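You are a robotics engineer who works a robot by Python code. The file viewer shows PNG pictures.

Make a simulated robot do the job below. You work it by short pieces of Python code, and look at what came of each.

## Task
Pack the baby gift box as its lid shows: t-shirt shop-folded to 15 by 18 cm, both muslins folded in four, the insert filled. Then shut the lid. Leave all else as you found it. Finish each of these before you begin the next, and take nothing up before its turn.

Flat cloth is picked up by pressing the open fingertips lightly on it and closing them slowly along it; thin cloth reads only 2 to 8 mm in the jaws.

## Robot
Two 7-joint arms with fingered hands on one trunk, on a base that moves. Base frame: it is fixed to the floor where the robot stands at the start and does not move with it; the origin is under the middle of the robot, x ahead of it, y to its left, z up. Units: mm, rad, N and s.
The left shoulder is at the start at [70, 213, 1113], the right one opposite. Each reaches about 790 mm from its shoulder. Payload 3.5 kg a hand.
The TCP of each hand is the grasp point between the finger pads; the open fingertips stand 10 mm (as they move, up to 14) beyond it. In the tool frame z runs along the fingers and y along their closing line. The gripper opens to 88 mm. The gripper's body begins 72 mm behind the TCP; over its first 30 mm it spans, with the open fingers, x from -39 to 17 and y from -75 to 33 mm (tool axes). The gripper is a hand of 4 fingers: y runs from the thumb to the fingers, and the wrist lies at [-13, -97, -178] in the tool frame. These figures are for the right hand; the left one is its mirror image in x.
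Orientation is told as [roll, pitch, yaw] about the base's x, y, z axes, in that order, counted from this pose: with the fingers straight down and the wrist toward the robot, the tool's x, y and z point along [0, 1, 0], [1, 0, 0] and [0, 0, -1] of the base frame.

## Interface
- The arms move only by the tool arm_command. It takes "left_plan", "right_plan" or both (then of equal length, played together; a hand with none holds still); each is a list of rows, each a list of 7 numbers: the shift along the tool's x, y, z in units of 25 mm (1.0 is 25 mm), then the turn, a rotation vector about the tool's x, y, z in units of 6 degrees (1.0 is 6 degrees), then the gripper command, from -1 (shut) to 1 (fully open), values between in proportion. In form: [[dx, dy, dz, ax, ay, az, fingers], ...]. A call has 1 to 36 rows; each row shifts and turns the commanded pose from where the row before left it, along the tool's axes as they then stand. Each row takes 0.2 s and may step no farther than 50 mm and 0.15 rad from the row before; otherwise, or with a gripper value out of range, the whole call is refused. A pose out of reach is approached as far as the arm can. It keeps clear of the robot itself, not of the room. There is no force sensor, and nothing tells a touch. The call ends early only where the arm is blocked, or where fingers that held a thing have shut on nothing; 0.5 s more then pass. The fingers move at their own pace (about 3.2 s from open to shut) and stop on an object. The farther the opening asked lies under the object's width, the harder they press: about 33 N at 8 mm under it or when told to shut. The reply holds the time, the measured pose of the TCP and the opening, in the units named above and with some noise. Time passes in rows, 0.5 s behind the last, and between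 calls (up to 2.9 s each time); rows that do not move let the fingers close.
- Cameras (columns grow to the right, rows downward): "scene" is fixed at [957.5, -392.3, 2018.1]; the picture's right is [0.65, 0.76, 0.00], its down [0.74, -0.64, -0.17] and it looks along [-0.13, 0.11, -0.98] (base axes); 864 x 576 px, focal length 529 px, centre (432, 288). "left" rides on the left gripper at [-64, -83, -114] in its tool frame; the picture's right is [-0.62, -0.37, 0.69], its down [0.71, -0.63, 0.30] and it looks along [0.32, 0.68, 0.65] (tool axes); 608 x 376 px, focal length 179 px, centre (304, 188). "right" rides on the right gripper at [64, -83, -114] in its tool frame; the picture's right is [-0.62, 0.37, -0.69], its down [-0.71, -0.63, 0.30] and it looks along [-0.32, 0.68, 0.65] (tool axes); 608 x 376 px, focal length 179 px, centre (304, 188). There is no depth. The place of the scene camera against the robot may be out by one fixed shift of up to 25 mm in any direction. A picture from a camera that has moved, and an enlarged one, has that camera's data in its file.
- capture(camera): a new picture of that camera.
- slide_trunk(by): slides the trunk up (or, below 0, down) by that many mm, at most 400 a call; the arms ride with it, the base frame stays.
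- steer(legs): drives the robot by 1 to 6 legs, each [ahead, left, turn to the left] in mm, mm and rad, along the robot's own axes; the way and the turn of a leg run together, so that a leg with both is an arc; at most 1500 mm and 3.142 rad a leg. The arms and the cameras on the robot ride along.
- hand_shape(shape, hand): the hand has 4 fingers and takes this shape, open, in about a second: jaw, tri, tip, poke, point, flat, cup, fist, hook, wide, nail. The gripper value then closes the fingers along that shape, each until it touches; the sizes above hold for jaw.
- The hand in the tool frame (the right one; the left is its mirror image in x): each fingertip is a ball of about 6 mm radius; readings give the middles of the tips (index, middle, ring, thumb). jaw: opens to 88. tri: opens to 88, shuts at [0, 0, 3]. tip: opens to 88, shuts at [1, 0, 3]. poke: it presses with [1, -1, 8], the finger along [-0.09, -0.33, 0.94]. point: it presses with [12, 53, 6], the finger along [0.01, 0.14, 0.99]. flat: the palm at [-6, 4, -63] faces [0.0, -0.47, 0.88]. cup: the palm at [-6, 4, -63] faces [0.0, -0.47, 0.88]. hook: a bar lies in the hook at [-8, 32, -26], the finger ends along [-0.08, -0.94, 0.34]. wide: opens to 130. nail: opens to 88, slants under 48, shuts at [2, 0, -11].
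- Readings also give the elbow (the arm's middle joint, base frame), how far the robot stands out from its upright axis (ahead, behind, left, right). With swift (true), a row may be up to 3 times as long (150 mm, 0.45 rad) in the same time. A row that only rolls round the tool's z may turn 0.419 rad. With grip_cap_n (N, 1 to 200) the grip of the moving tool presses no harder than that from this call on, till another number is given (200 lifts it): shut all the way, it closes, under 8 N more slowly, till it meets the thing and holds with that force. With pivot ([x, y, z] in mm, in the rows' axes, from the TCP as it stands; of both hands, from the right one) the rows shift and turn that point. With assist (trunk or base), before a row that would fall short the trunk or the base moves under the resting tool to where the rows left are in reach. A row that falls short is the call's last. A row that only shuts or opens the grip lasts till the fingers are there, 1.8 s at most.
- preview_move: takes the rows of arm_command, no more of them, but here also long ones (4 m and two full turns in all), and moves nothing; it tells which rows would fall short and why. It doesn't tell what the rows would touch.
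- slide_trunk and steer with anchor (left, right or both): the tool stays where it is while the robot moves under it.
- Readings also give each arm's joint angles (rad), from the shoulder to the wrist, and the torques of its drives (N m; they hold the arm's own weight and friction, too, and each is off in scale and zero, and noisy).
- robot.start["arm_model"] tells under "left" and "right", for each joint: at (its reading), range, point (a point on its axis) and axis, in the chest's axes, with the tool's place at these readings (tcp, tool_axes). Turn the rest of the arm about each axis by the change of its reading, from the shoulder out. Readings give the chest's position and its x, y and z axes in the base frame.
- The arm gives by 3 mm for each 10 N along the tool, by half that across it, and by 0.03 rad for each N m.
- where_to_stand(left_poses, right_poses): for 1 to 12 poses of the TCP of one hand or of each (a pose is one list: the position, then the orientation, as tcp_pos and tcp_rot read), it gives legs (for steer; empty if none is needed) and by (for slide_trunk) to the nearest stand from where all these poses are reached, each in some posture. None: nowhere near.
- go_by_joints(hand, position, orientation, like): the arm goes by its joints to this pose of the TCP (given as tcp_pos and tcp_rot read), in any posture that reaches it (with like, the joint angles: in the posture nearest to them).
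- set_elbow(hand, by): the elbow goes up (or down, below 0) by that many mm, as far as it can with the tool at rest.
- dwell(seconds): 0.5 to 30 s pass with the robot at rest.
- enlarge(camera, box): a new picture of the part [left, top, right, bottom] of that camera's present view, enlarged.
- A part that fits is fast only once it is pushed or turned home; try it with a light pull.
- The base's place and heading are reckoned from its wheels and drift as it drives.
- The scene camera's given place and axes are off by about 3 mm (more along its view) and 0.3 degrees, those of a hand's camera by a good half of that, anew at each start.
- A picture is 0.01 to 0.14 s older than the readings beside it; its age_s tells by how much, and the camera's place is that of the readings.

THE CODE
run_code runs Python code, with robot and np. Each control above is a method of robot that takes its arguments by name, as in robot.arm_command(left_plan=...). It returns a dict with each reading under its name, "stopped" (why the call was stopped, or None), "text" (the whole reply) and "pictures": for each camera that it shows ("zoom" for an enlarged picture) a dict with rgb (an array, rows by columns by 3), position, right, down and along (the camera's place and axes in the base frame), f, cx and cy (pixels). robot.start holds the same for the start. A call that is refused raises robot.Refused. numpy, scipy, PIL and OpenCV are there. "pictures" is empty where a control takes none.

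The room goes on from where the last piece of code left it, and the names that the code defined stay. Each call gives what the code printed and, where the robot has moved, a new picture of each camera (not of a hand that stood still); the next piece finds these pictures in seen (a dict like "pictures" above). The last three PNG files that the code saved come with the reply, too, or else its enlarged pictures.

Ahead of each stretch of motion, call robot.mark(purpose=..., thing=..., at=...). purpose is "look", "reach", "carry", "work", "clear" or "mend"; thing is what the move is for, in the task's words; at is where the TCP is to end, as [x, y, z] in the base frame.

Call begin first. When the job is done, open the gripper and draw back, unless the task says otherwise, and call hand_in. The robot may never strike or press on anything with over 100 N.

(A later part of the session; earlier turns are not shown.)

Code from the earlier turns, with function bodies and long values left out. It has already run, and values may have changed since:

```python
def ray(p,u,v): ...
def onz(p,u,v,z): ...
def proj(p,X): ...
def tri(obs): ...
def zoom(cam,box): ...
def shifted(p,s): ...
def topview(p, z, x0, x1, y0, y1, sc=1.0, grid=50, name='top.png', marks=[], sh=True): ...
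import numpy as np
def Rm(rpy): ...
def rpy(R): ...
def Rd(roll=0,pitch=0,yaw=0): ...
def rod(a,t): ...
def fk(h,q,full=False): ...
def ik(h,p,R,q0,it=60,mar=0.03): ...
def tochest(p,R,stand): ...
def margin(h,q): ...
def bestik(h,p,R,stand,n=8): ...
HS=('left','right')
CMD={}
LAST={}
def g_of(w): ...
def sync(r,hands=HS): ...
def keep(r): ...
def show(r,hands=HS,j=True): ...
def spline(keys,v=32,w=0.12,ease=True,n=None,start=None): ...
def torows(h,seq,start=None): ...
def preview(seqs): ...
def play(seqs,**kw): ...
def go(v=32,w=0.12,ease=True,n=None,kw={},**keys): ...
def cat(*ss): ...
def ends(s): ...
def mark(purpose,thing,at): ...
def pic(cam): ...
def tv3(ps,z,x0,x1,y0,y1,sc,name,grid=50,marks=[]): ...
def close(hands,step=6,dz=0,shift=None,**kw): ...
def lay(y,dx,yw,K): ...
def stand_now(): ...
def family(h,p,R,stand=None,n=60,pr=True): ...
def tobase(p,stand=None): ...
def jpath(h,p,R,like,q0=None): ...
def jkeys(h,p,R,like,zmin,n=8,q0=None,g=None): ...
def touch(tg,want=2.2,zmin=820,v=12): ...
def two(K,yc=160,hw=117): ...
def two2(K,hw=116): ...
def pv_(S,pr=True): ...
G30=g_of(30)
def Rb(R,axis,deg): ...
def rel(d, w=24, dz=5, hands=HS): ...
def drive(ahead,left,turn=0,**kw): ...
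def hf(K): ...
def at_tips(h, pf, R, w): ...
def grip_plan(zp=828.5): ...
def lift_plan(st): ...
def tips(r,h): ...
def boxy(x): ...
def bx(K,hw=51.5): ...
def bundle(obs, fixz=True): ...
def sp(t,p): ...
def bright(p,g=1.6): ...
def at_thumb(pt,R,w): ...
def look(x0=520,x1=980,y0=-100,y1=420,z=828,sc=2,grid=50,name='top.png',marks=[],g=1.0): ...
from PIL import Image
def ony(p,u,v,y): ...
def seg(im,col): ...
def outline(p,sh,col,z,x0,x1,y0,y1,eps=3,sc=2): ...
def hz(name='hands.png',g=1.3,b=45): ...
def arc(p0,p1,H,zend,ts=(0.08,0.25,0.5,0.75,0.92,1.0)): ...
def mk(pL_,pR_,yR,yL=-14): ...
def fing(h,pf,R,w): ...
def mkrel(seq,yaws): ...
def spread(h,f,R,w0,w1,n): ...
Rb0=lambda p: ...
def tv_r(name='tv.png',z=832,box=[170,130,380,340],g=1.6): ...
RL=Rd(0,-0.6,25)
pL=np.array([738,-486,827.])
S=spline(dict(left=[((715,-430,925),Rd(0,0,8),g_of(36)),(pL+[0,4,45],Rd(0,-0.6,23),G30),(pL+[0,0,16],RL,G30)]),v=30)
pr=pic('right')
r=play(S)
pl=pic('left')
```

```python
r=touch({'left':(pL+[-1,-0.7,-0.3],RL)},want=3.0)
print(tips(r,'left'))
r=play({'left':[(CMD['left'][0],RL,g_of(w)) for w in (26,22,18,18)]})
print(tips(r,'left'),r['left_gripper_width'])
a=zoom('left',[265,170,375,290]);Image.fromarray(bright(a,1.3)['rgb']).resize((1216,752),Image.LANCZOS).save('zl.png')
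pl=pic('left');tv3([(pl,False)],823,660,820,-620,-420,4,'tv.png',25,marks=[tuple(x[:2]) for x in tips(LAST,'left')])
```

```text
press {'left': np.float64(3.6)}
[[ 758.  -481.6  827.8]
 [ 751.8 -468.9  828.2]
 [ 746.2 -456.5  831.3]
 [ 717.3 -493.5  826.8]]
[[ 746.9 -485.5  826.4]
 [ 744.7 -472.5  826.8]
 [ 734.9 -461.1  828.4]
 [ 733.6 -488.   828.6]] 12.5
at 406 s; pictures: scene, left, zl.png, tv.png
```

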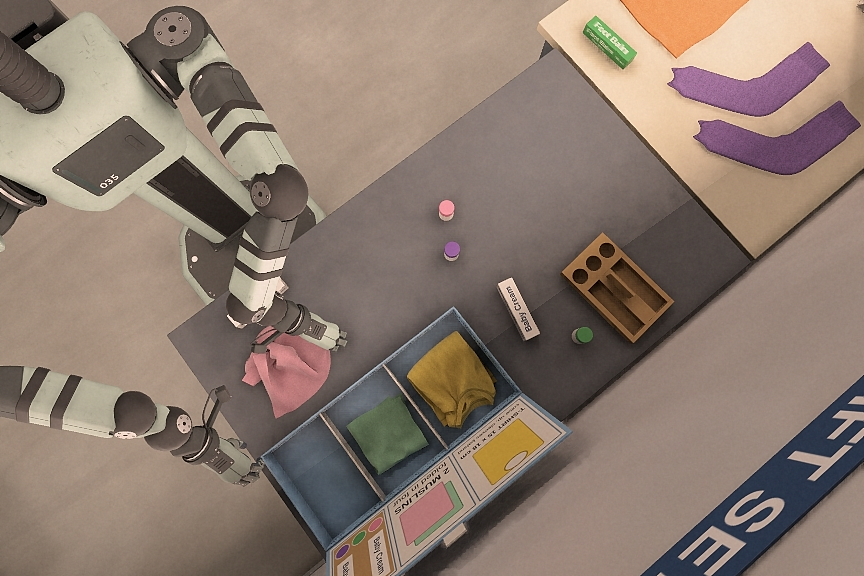

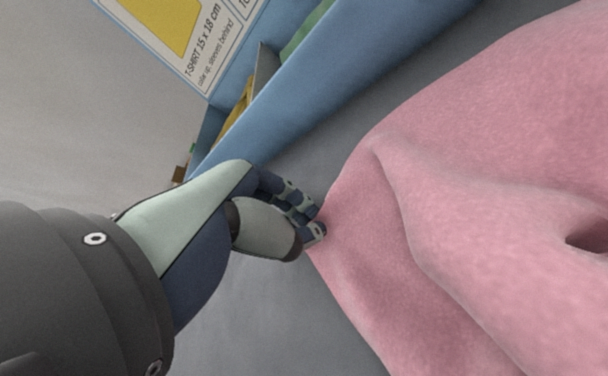

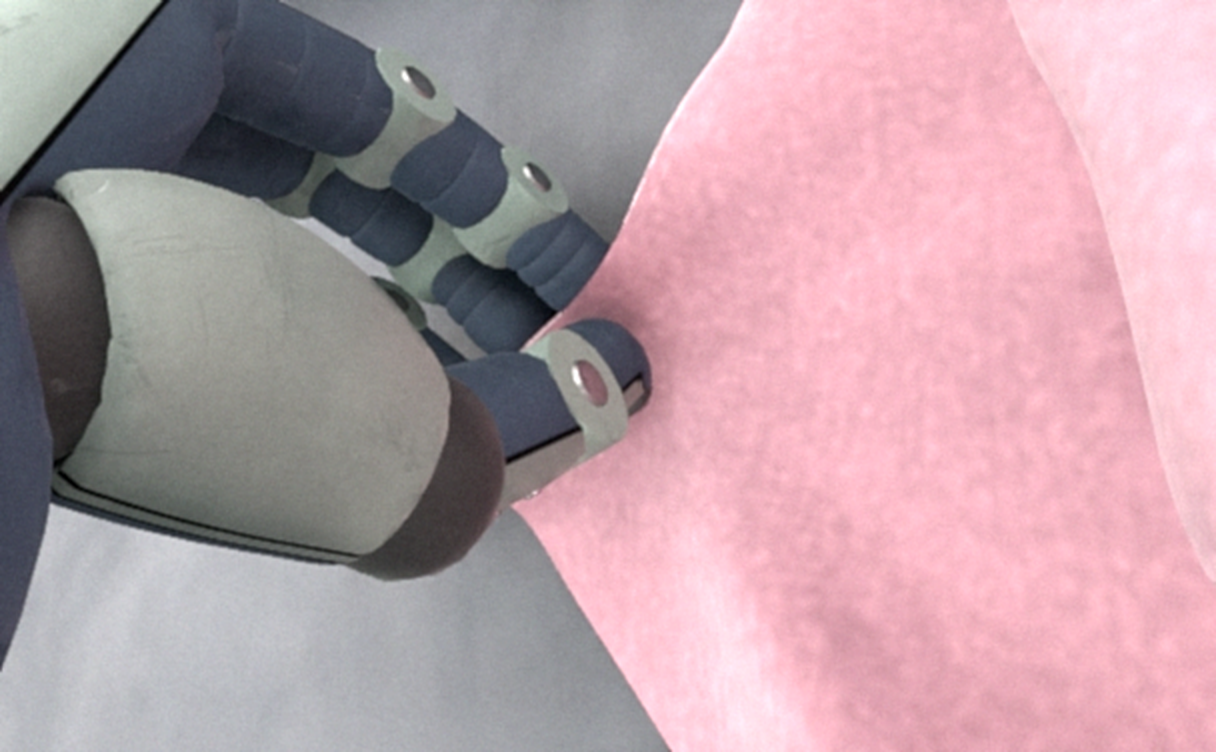

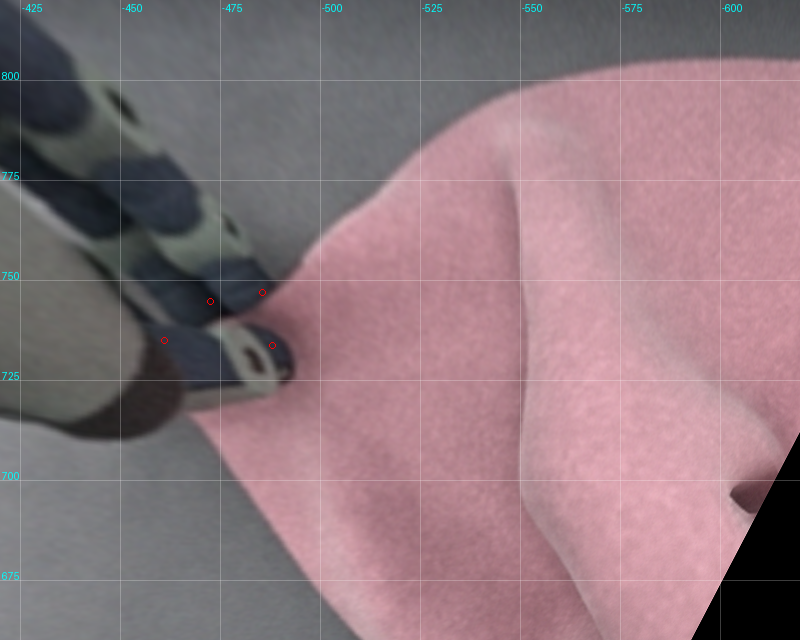

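```python
r=close(['left'])
print(r['left_gripper_width'],r['left_fingertips'])
S=spline(dict(left=[((750,-478,842),Rd(0,0,17),-1),((785,-452,846),Rd(0,0,-8),-1)],right=[((815,-700,935),Rd(0,0,0),G30),((790,-672,885),Rd(0,-0.6,-2),G30)]),v=20)
if r['left_gripper_width']>1 and pv_(S):
    mark('reach','pink muslin',[783,-665,828])
    r=play(S)
    print(r['left_gripper_width'])
    pr=pic('right');tv3([(pr,False)],824,660,850,-740,-440,3.5,'tv.png',25,marks=[tuple(x[:2]) for x in tips(LAST,'right')])
    a=look(570,850,-760,-400,z=826,sc=3,g=1.15,grid=25)
```

```text
3.4 [[-6.3, 7.3, 2.7], [7.9, 5.8, 0.6], [24.1, 4.0, 0.4], [-0.1, -1.4, 0.1]]
8 rows: every row is in reach
0.3
at 411 s; pictures: scene, right, left, tv.png, top.png
```

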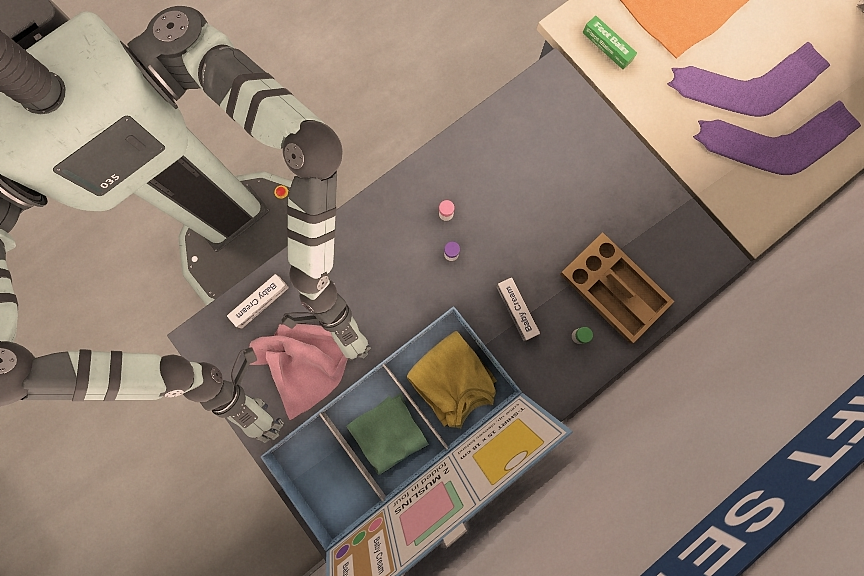

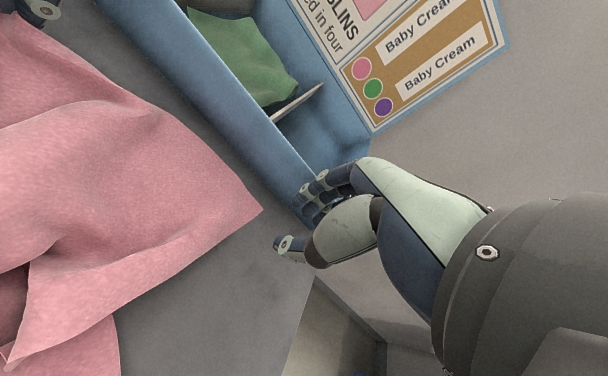

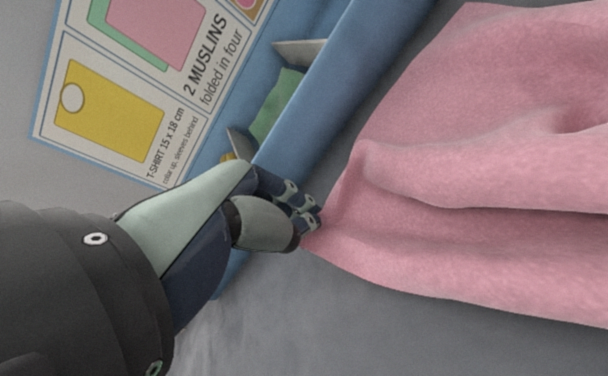

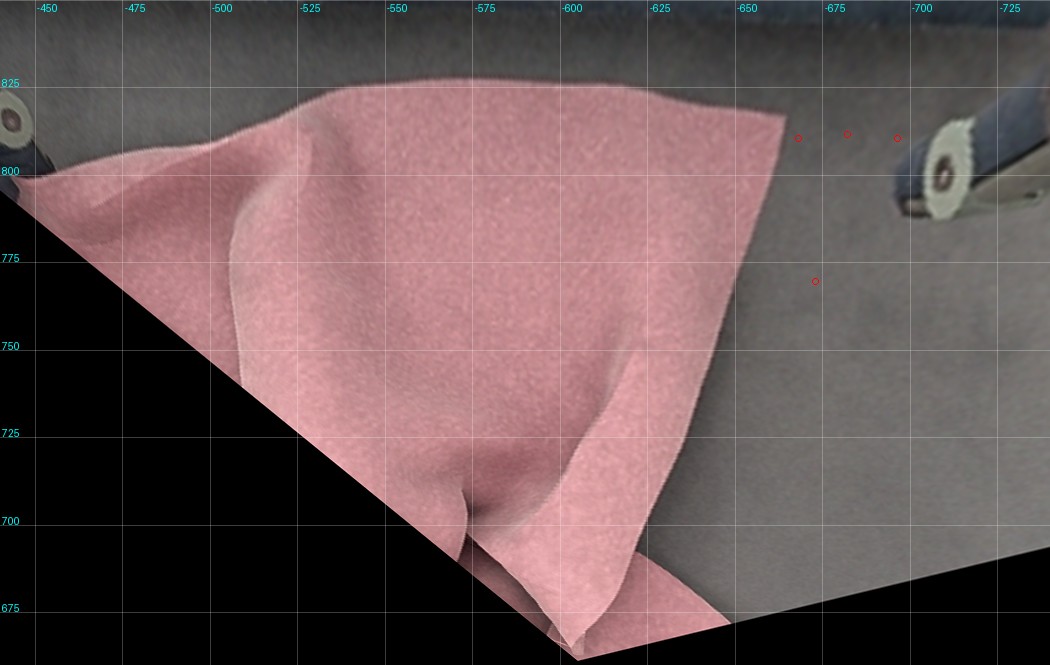

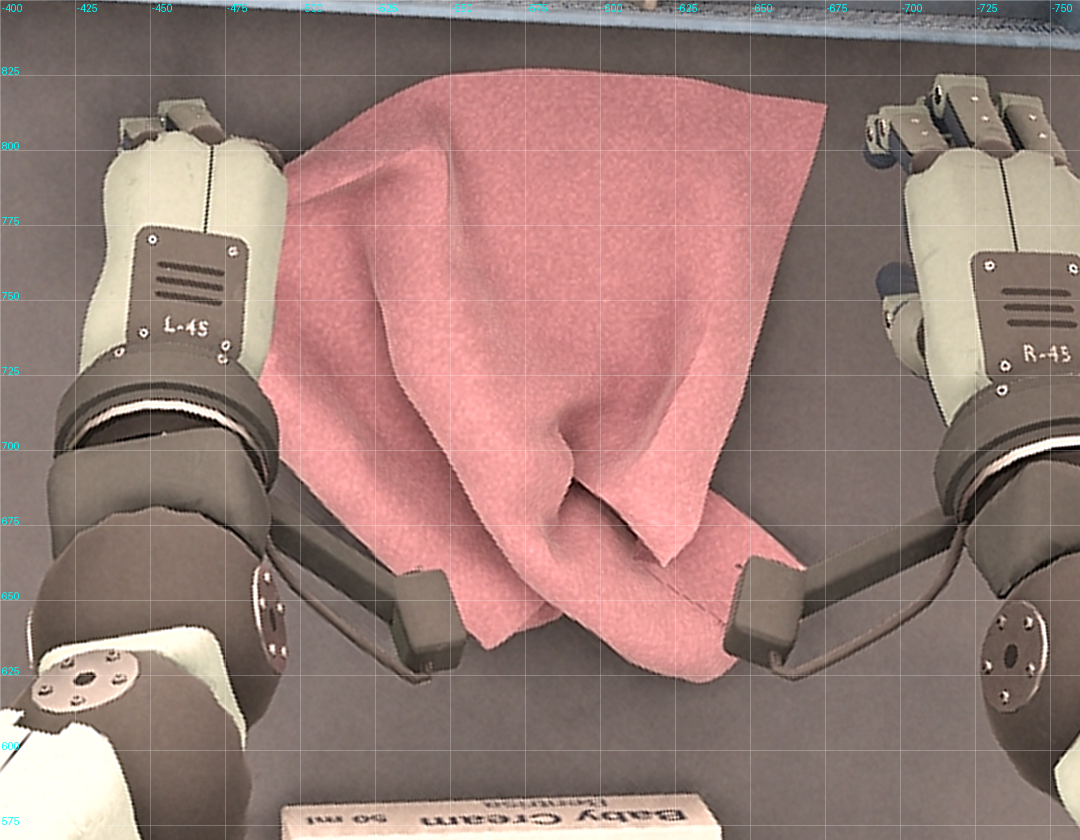

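```python
print(LAST['left_fingertips'])
a=zoom('left',[265,170,375,290]);Image.fromarray(bright(a,1.3)['rgb']).resize((1216,752),Image.LANCZOS).save('zl.png')
th=np.array([794.5,-633,824.3])
R1=Rd(0,-22,-3);R2=Rd(0,-0.6,-7)
S=spline(dict(right=[at_thumb(th+[-8,-12,35],Rd(0,-16,-3),26),at_thumb(th+[0,0,10],R1,24)],left=[(CMD['left'][0],Rd(0,0,-11),-1),(CMD['left'][0]+[-3,2,0],Rd(0,0,-14),-1)]),v=16)
T=spline(dict(right=[at_thumb(th,R1,24),at_thumb(th+[-14,0,0],Rd(0,-14,-5),27),at_thumb(th+[-28,0,0],R2,30)]),v=8,start=ends(S))
print(S['right'][-1][0],T['right'][-1][0])
pv_(S);pv_(dict(right=S['right']+T['right']))
```

```text
[[-4.9, 7.4, 4.1], [10.1, 5.7, 1.8], [22.9, 1.9, 0.8], [0.8, 1.5, -1.3]]
[ 810.42 -633.83  842.9 ] [ 787.32 -635.56  826.52]
6 rows: every row is in reach
13 rows: every row is in reach
at 411 s; pictures: scene, zl.png
```

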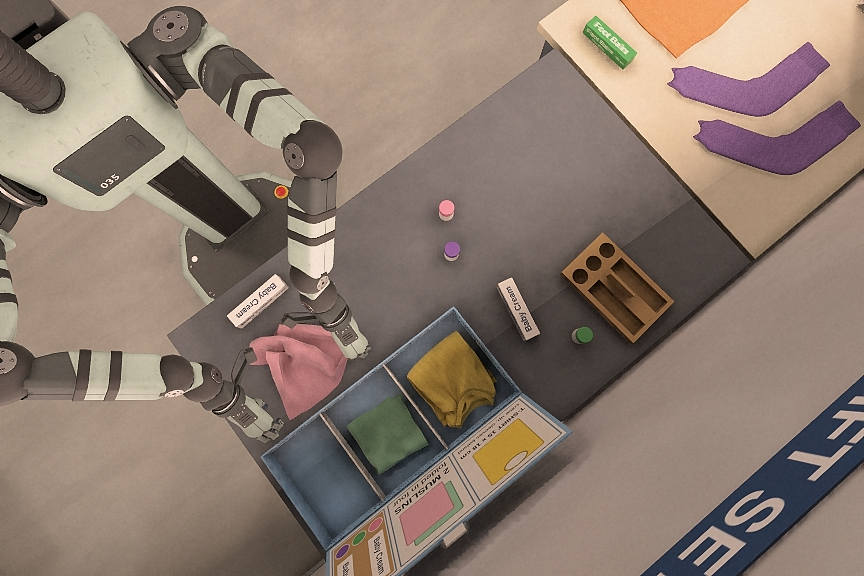

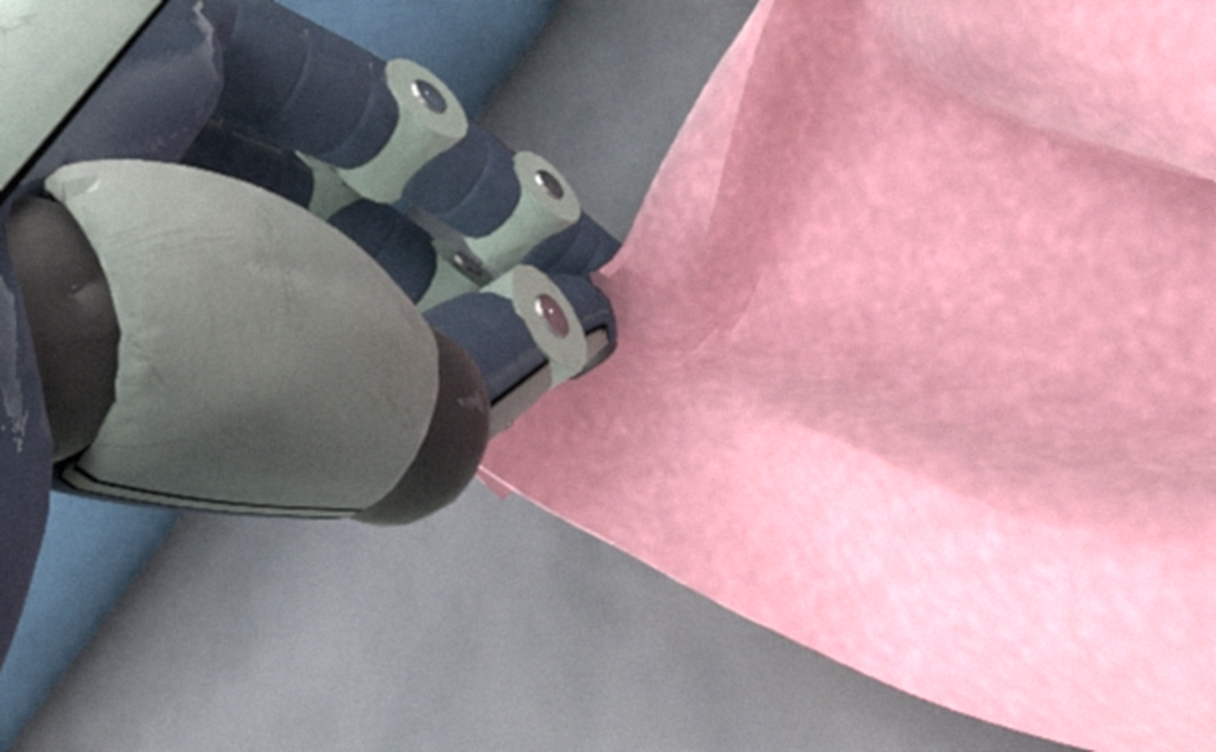

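```python
mark('reach','pink muslin',[787,-636,827])
r=play(dict(right=S['right']+T['right'],left=S['left']+[S['left'][-1]]*len(T['right'])))
print(r['right_tcp_pos'],CMD['right'][0],tips(r,'right'),r['left_gripper_width'])
pr=pic('right');tv3([(pr,False)],823,700,850,-700,-500,4.5,'tv.png',25,marks=[tuple(x[:2]) for x in tips(LAST,'right')])
```

```text
[788.0, -634.5, 830.5] [ 787.32 -635.56  826.52] [[ 809.1 -631.7  826.4]
 [ 808.6 -646.2  827.7]
 [ 806.  -660.3  829.7]
 [ 763.3 -631.7  827.1]] 0.0
at 414 s; pictures: scene, right, left, tv.png
```

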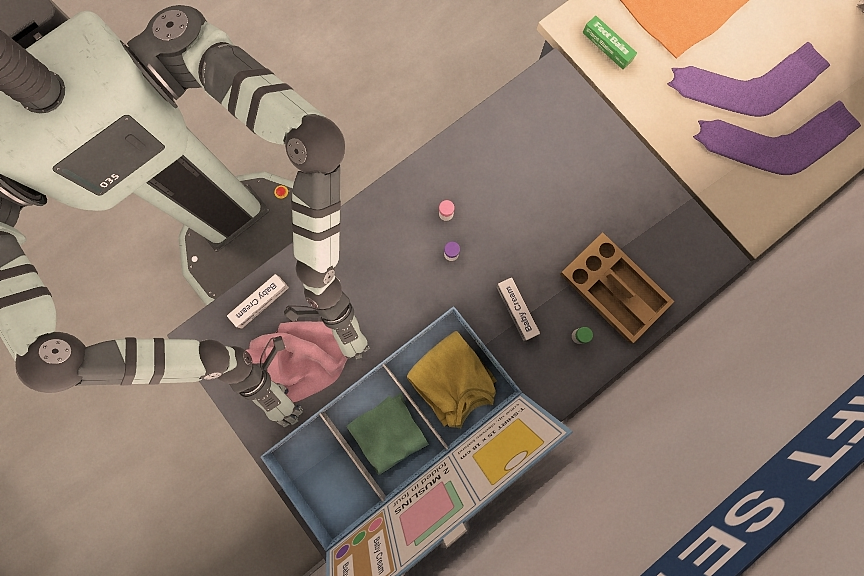

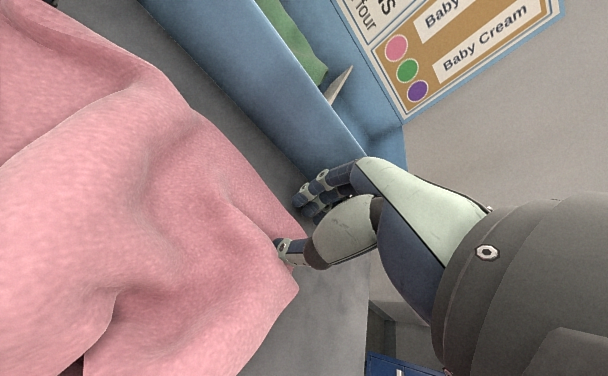

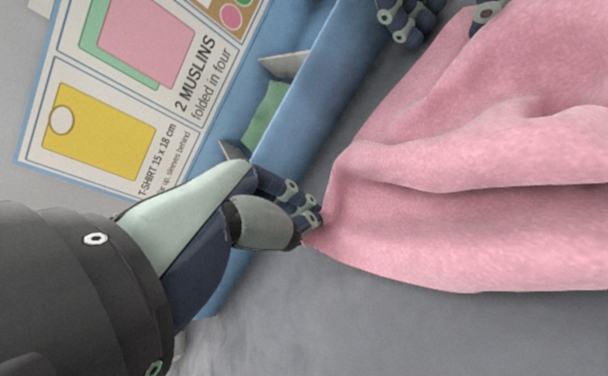

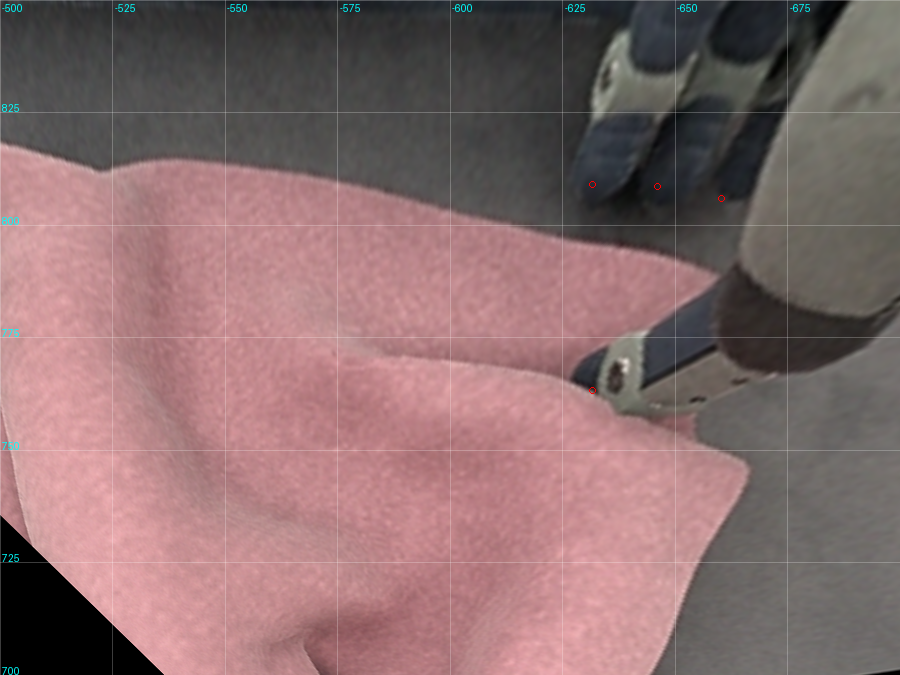

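```python
r=close(['right'],step=5)
print(r['left_gripper_width'],r['right_gripper_width'],r['left_fingertips'],r['right_fingertips'])
hz(g=1.15)
```

```text
0.0 3.5 [[-5.5, 7.6, 3.6], [5.2, 5.1, 2.1], [22.4, 1.7, -0.3], [-1.5, 2.2, 0.0]] [[5.0, 6.5, 3.2], [-10.1, 4.7, 2.3], [-23.2, 1.7, -0.3], [0.2, 0.4, -2.1]]
at 417 s; pictures: scene, right, hands.png
```

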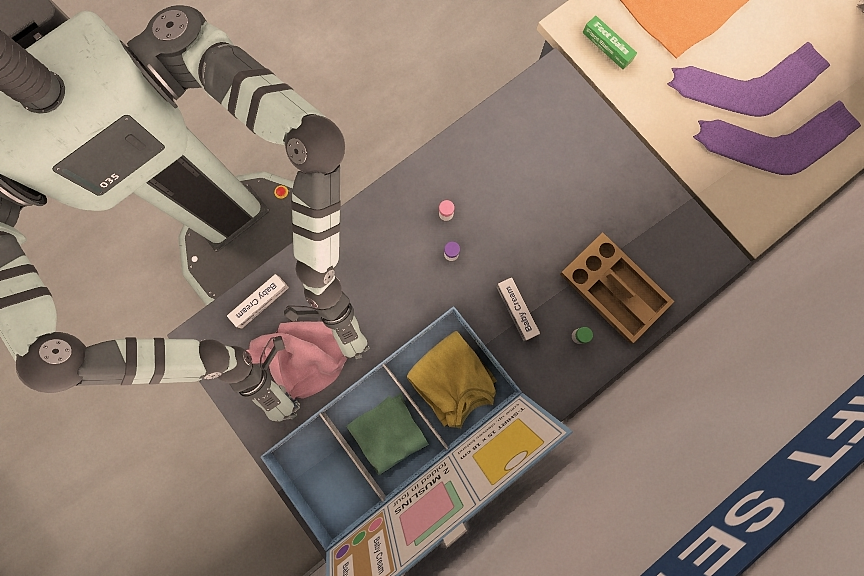

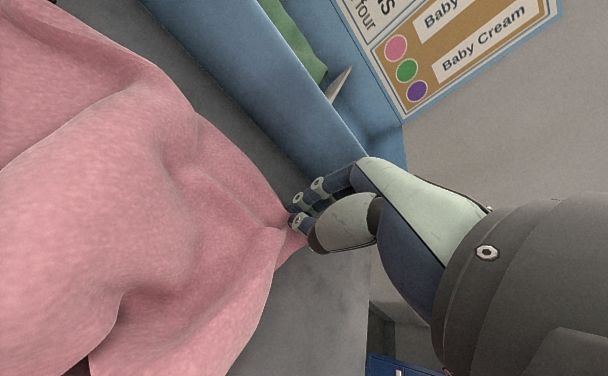

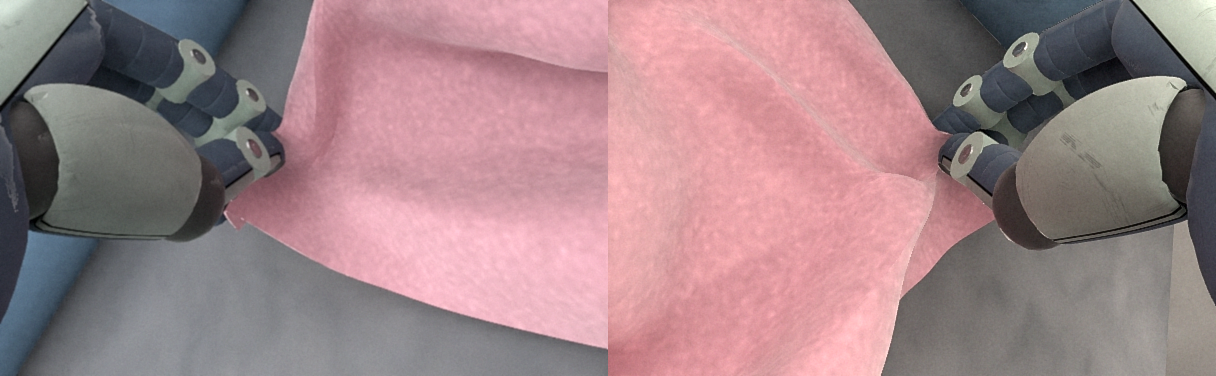

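```python
S=spline(dict(left=[((778,-446,880),Rd(0,0,-12),-1),((750,-438,990),Rd(0,0,-9),-1),((725,-436,1110),Rd(0,0,-7),-1)],right=[((780,-637,872),Rd(0,0,-4),-1),((750,-639,990),Rd(0,0,0),-1),((720,-640,1110),Rd(0,0,2),-1)]),v=24)
if pv_(S):
    mark('work','pink muslin',[725,-436,1110])
    r=play(S)
    print(r['left_gripper_width'],r['right_gripper_width'],r['stopped'])
    pl=pic('left');pr=pic('right')
    Image.fromarray(np.vstack([bright(pl,1.2)['rgb'],bright(pr,1.1)['rgb']])).resize((1216,1504),Image.LANCZOS).save('hands.png')
    a=look(570,850,-760,-360,z=950,sc=2.5,g=1.15,grid=25)
```

```text
14 rows: every row is in reach
0.0 0.0 None
at 423 s; pictures: scene, right, left, hands.png, top.png
```

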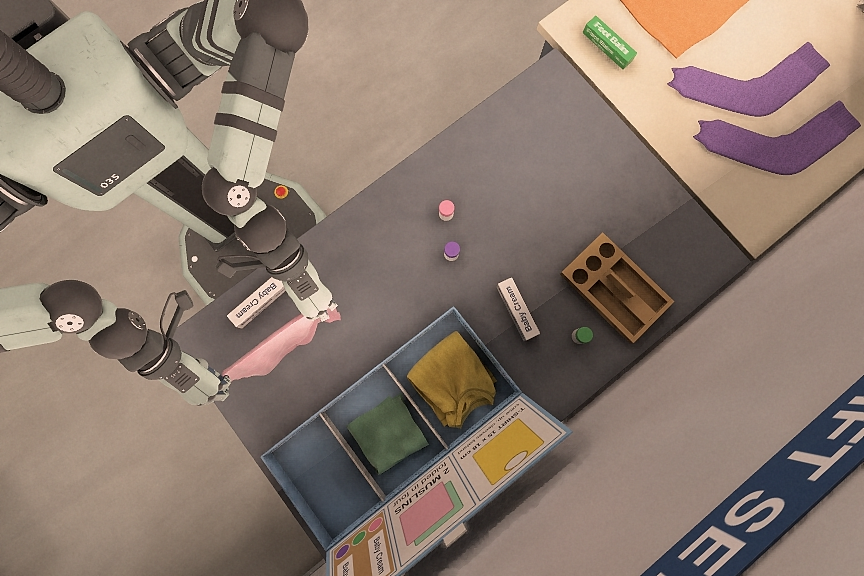

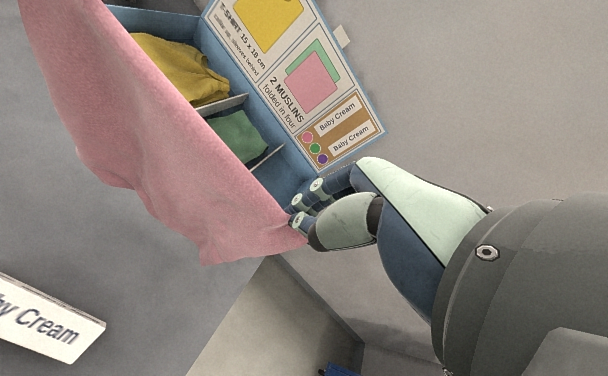

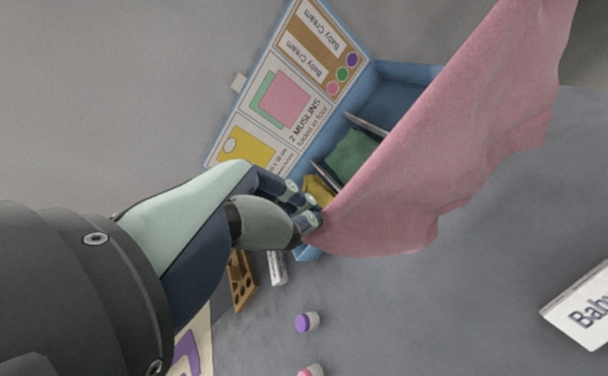

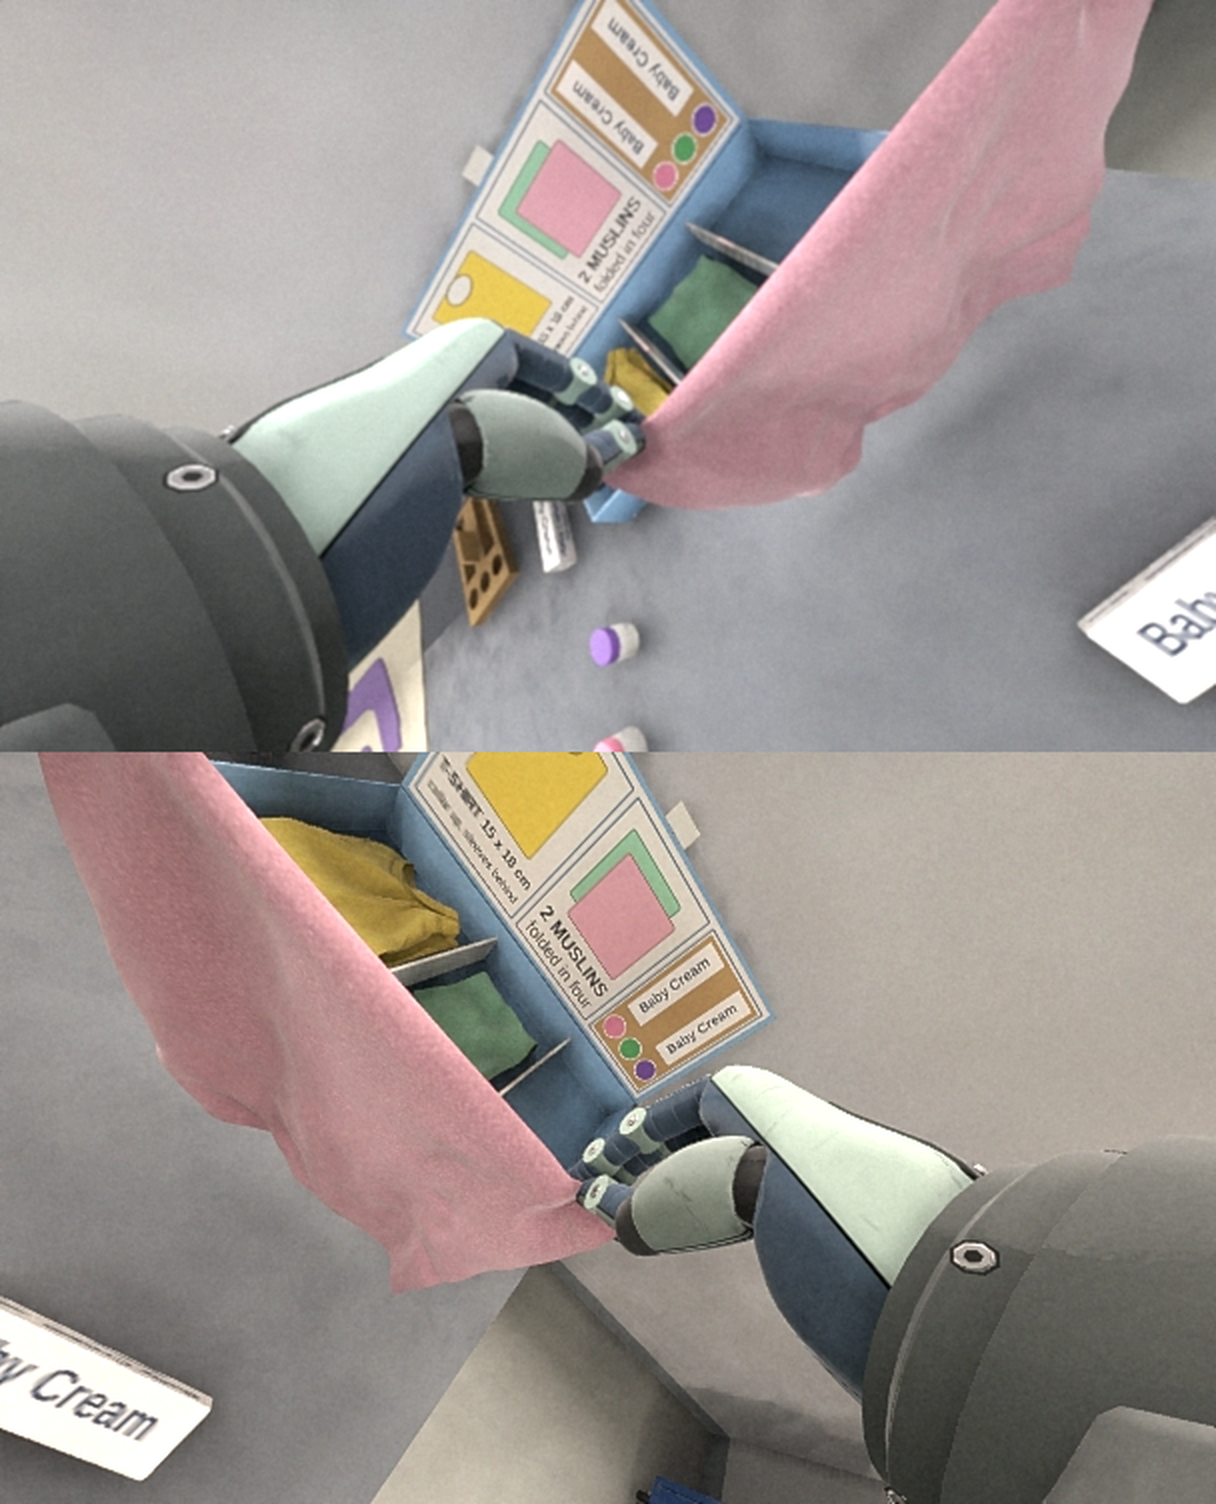

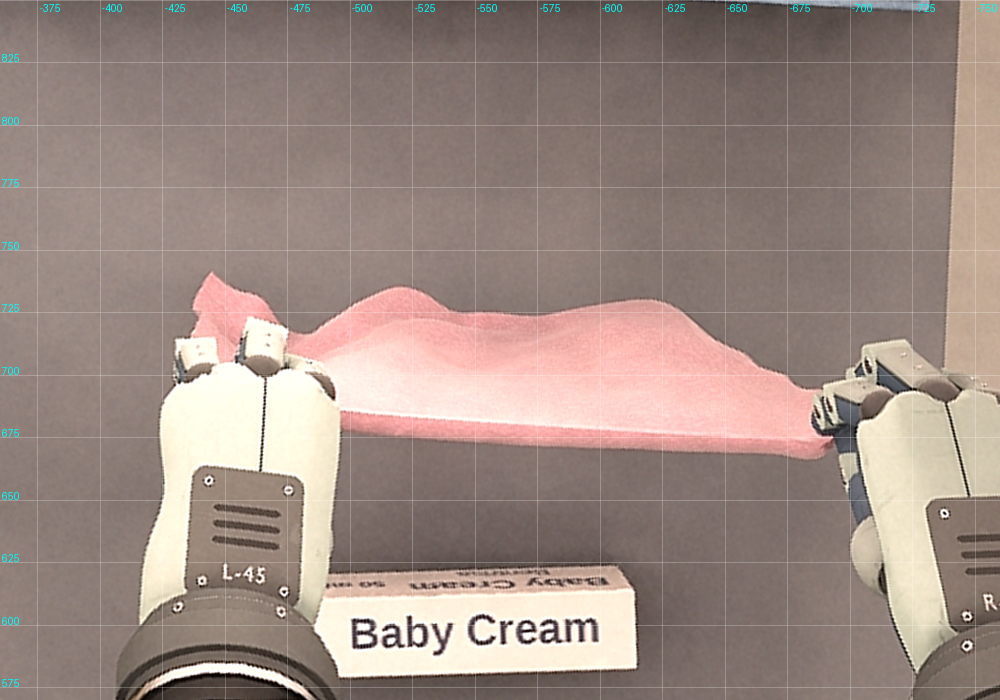

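```python
mark('carry','pink muslin',[620,-202,1110])
r=drive(-108,232,0)
pl=pic('left');pr=pic('right')
# offsets: purple jar foot / cream box seen by hand cameras
tv3([(pl,False),(pr,False),(pic('scene'),True)],822,470,880,-560,-80,1.2,'tv.png',50)
```

```text
t 425.1 stopped None base [91.8, -305.5, -0.0] chest z 1210.7
  left [ 623.  -208.5 1110.1] [ 0.   0.1 -6.8] w 0.0 err [0. 0. 0.] 0.0
  right [ 618.1 -411.7 1109.8] [0.1 0.1 1.9] w 0.0 err [0. 0. 0.] 0.0
at 427 s; pictures: scene, right, left, tv.png
```

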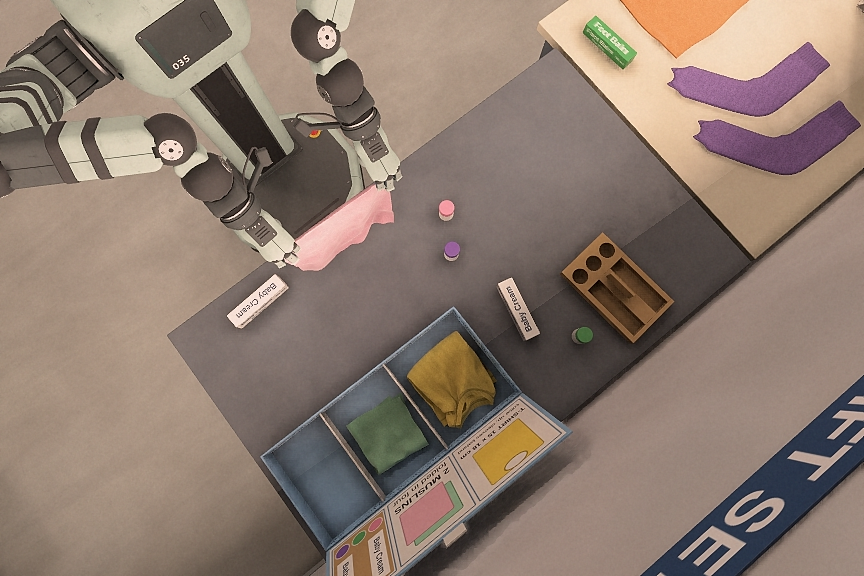

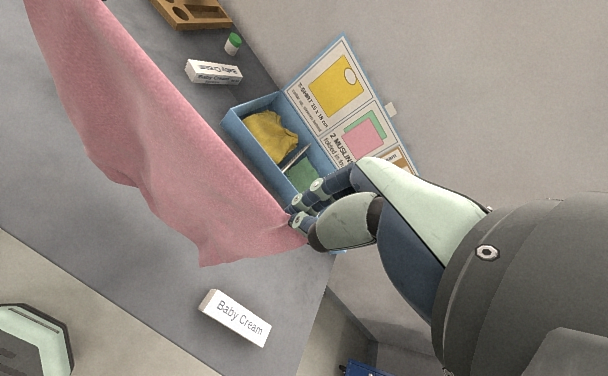

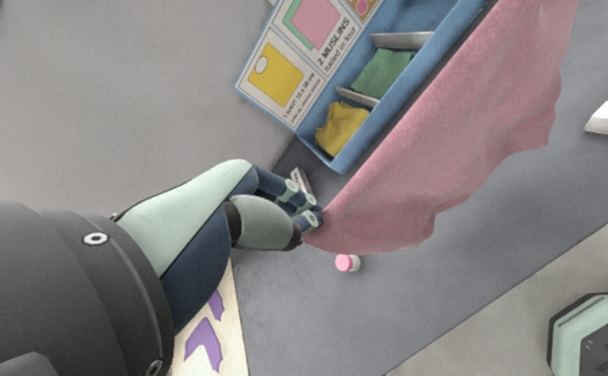

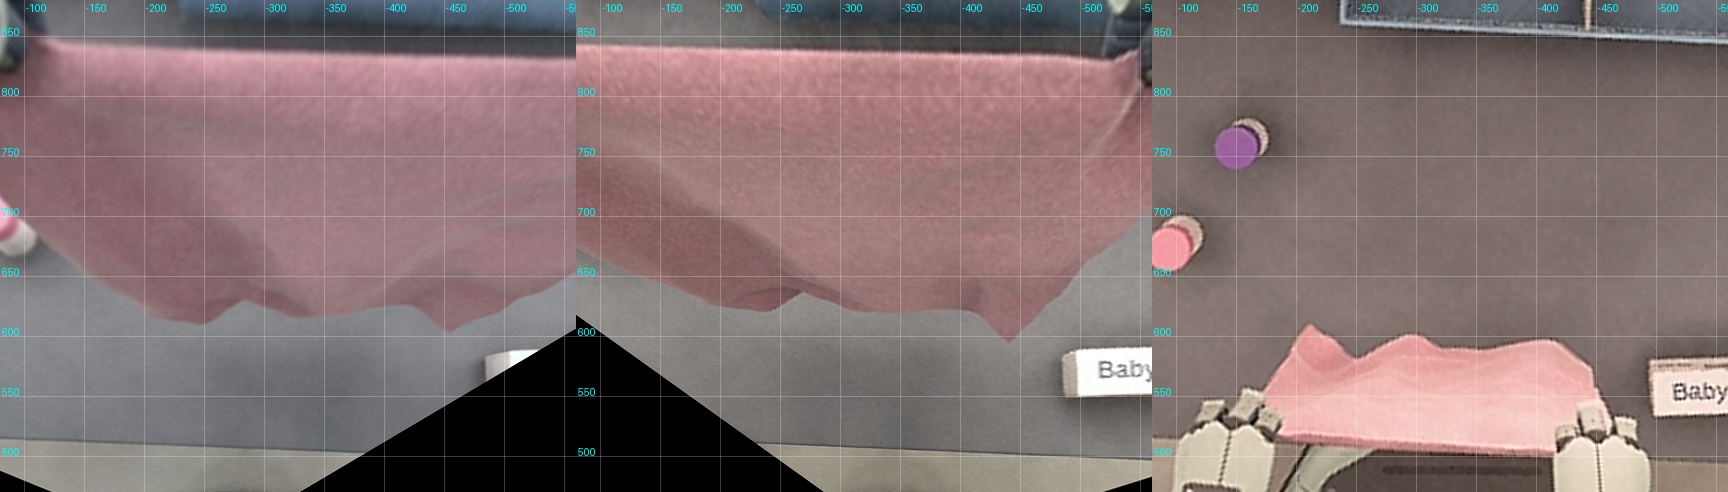

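```python
def both(keys,yl=-8,yr=3,dy=0):
    return dict(left=[((x+2.5,-207+dy,z),Rd(0,p,yl),-1) for x,z,p in keys],right=[((x-2.5,-410+dy,z),Rd(0,p,yr),-1) for x,z,p in keys])
for keys in [[(530,1098,0),(478,1060,4),(478,985,4),(530,935,0),(620,915,-6),(715,915,-12)],[(530,1098,2),(482,1060,8),(490,1000,8),(540,950,3),(620,920,-6),(715,915,-12)]]:
    S=spline(both(keys),v=26)
    if pv_(S): break
else: S=None
if S:
    mark('work','pink muslin',[717,-207,915])
    r=play(S)
    print(r['left_gripper_width'],r['right_gripper_width'],r['stopped'],r['left_joint angles'],r['right_joint angles'])
    pl=pic('left');pr=pic('right')
    a=look(480,780,-500,-130,z=823,sc=3,g=1.1,grid=25)
    tv3([(pl,False),(pr,False)],823,520,780,-480,-130,2.2,'tv.png',25,marks=[tuple(x[:2]) for h in HS for x in tips(LAST,h)])
```

```text
21 rows: every row is in reach
0.0 0.0 None [1.862, 0.307, 0.742, 1.573, 0.449, 0.494, -0.501] [1.812, 0.337, 0.85, 1.585, 0.578, 0.571, -0.457]
at 432 s; pictures: scene, right, left, top.png, tv.png
```

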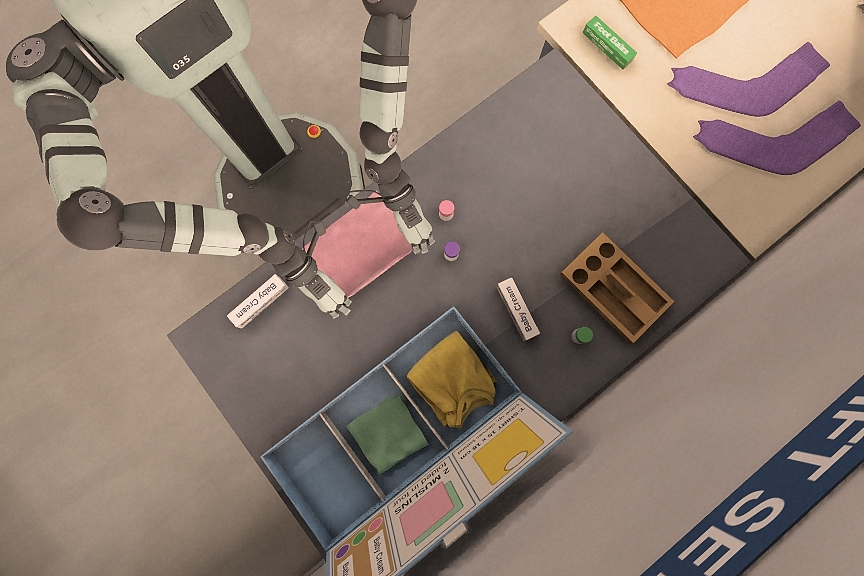

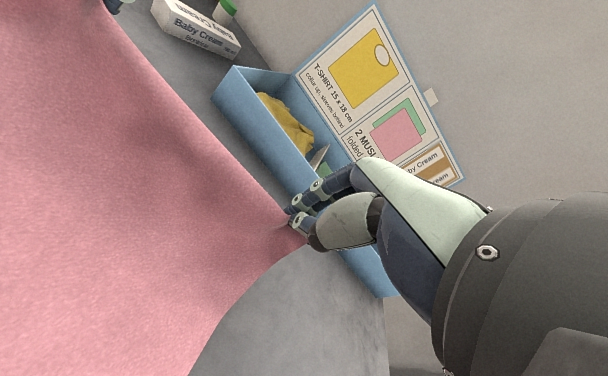

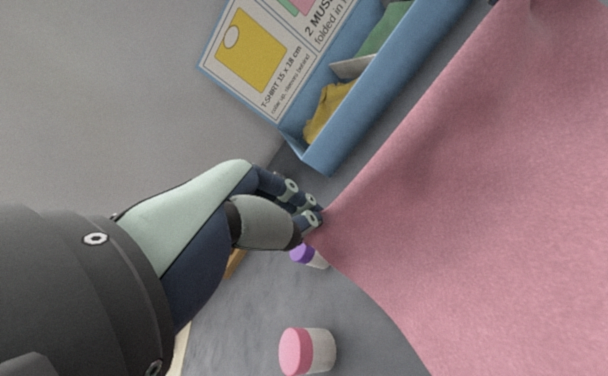

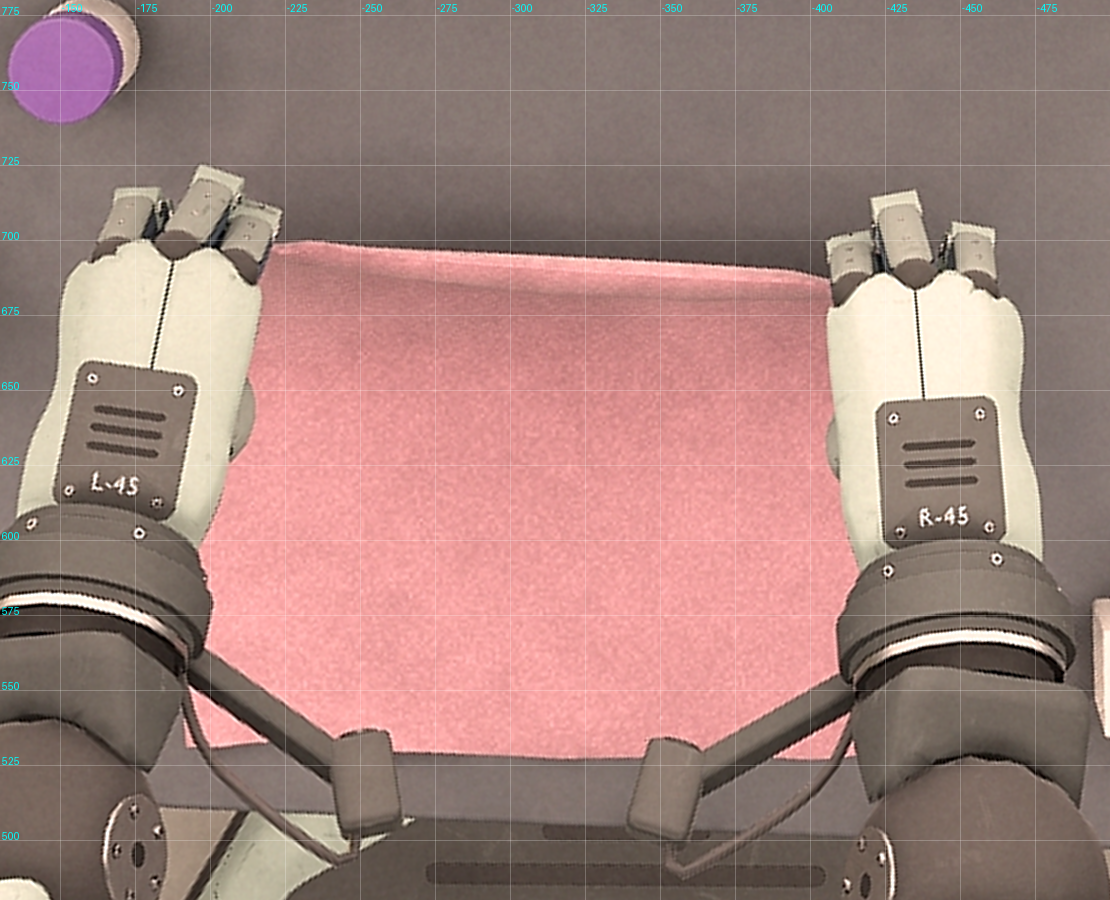

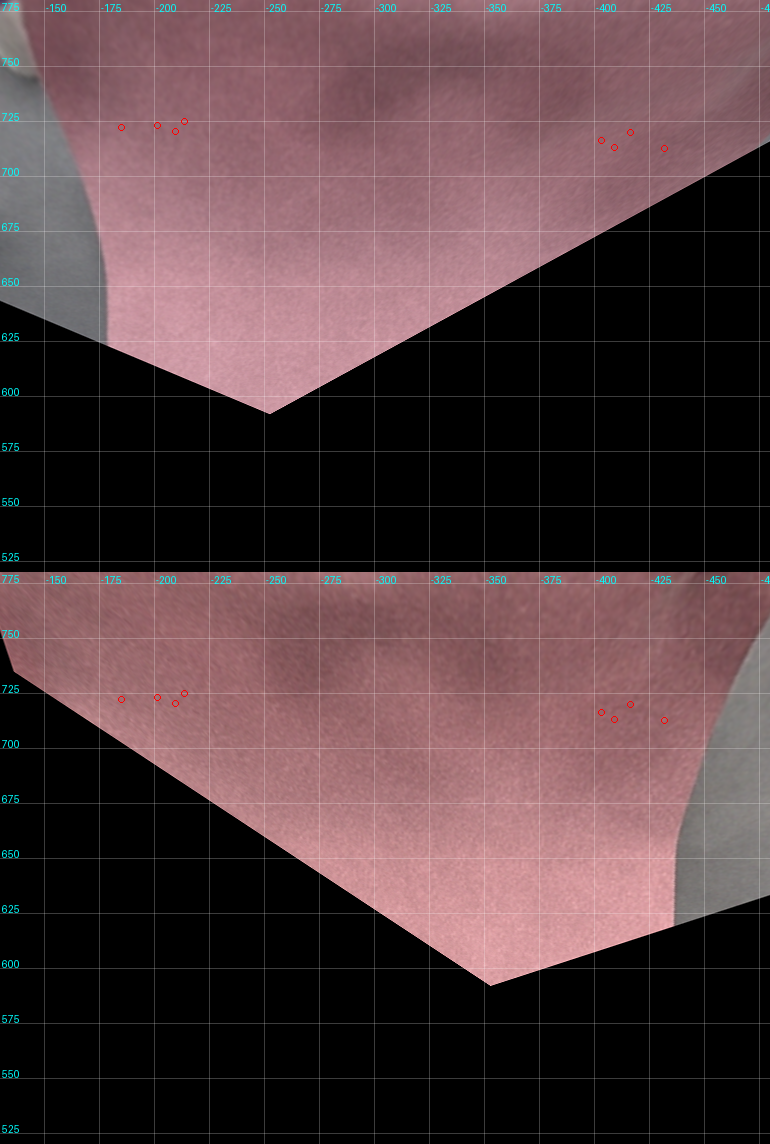

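```python
S=spline(both([(668,916,-16),(640,905,-20),(602,873,-26),(570,845,-28)],yl=-8,yr=4),v=17)
if pv_(S):
    mark('work','pink muslin',[572,-207,845])
    r=play(S)
    print(r['left_gripper_width'],r['right_gripper_width'],r['stopped'],r['left_joint angles'],r['right_joint angles'])
    zl=zoom('left',[270,130,430,340]);zr=zoom('right',[180,130,340,340])
    Image.fromarray(np.hstack([bright(zl,1.25)['rgb'],bright(zr,1.1)['rgb']])).resize((1824,564),Image.LANCZOS).save('hands.png')
    a=look(490,700,-480,-160,z=828,sc=4,g=1.1,grid=25)
```

```text
12 rows: every row is in reach
0.0 0.0 None [1.738, 0.07, 0.267, 2.033, -0.159, 1.398, -0.473] [1.676, 0.195, 0.464, 2.042, 0.187, 1.443, -0.339]
at 435 s; pictures: scene, right, left, hands.png, top.png
```

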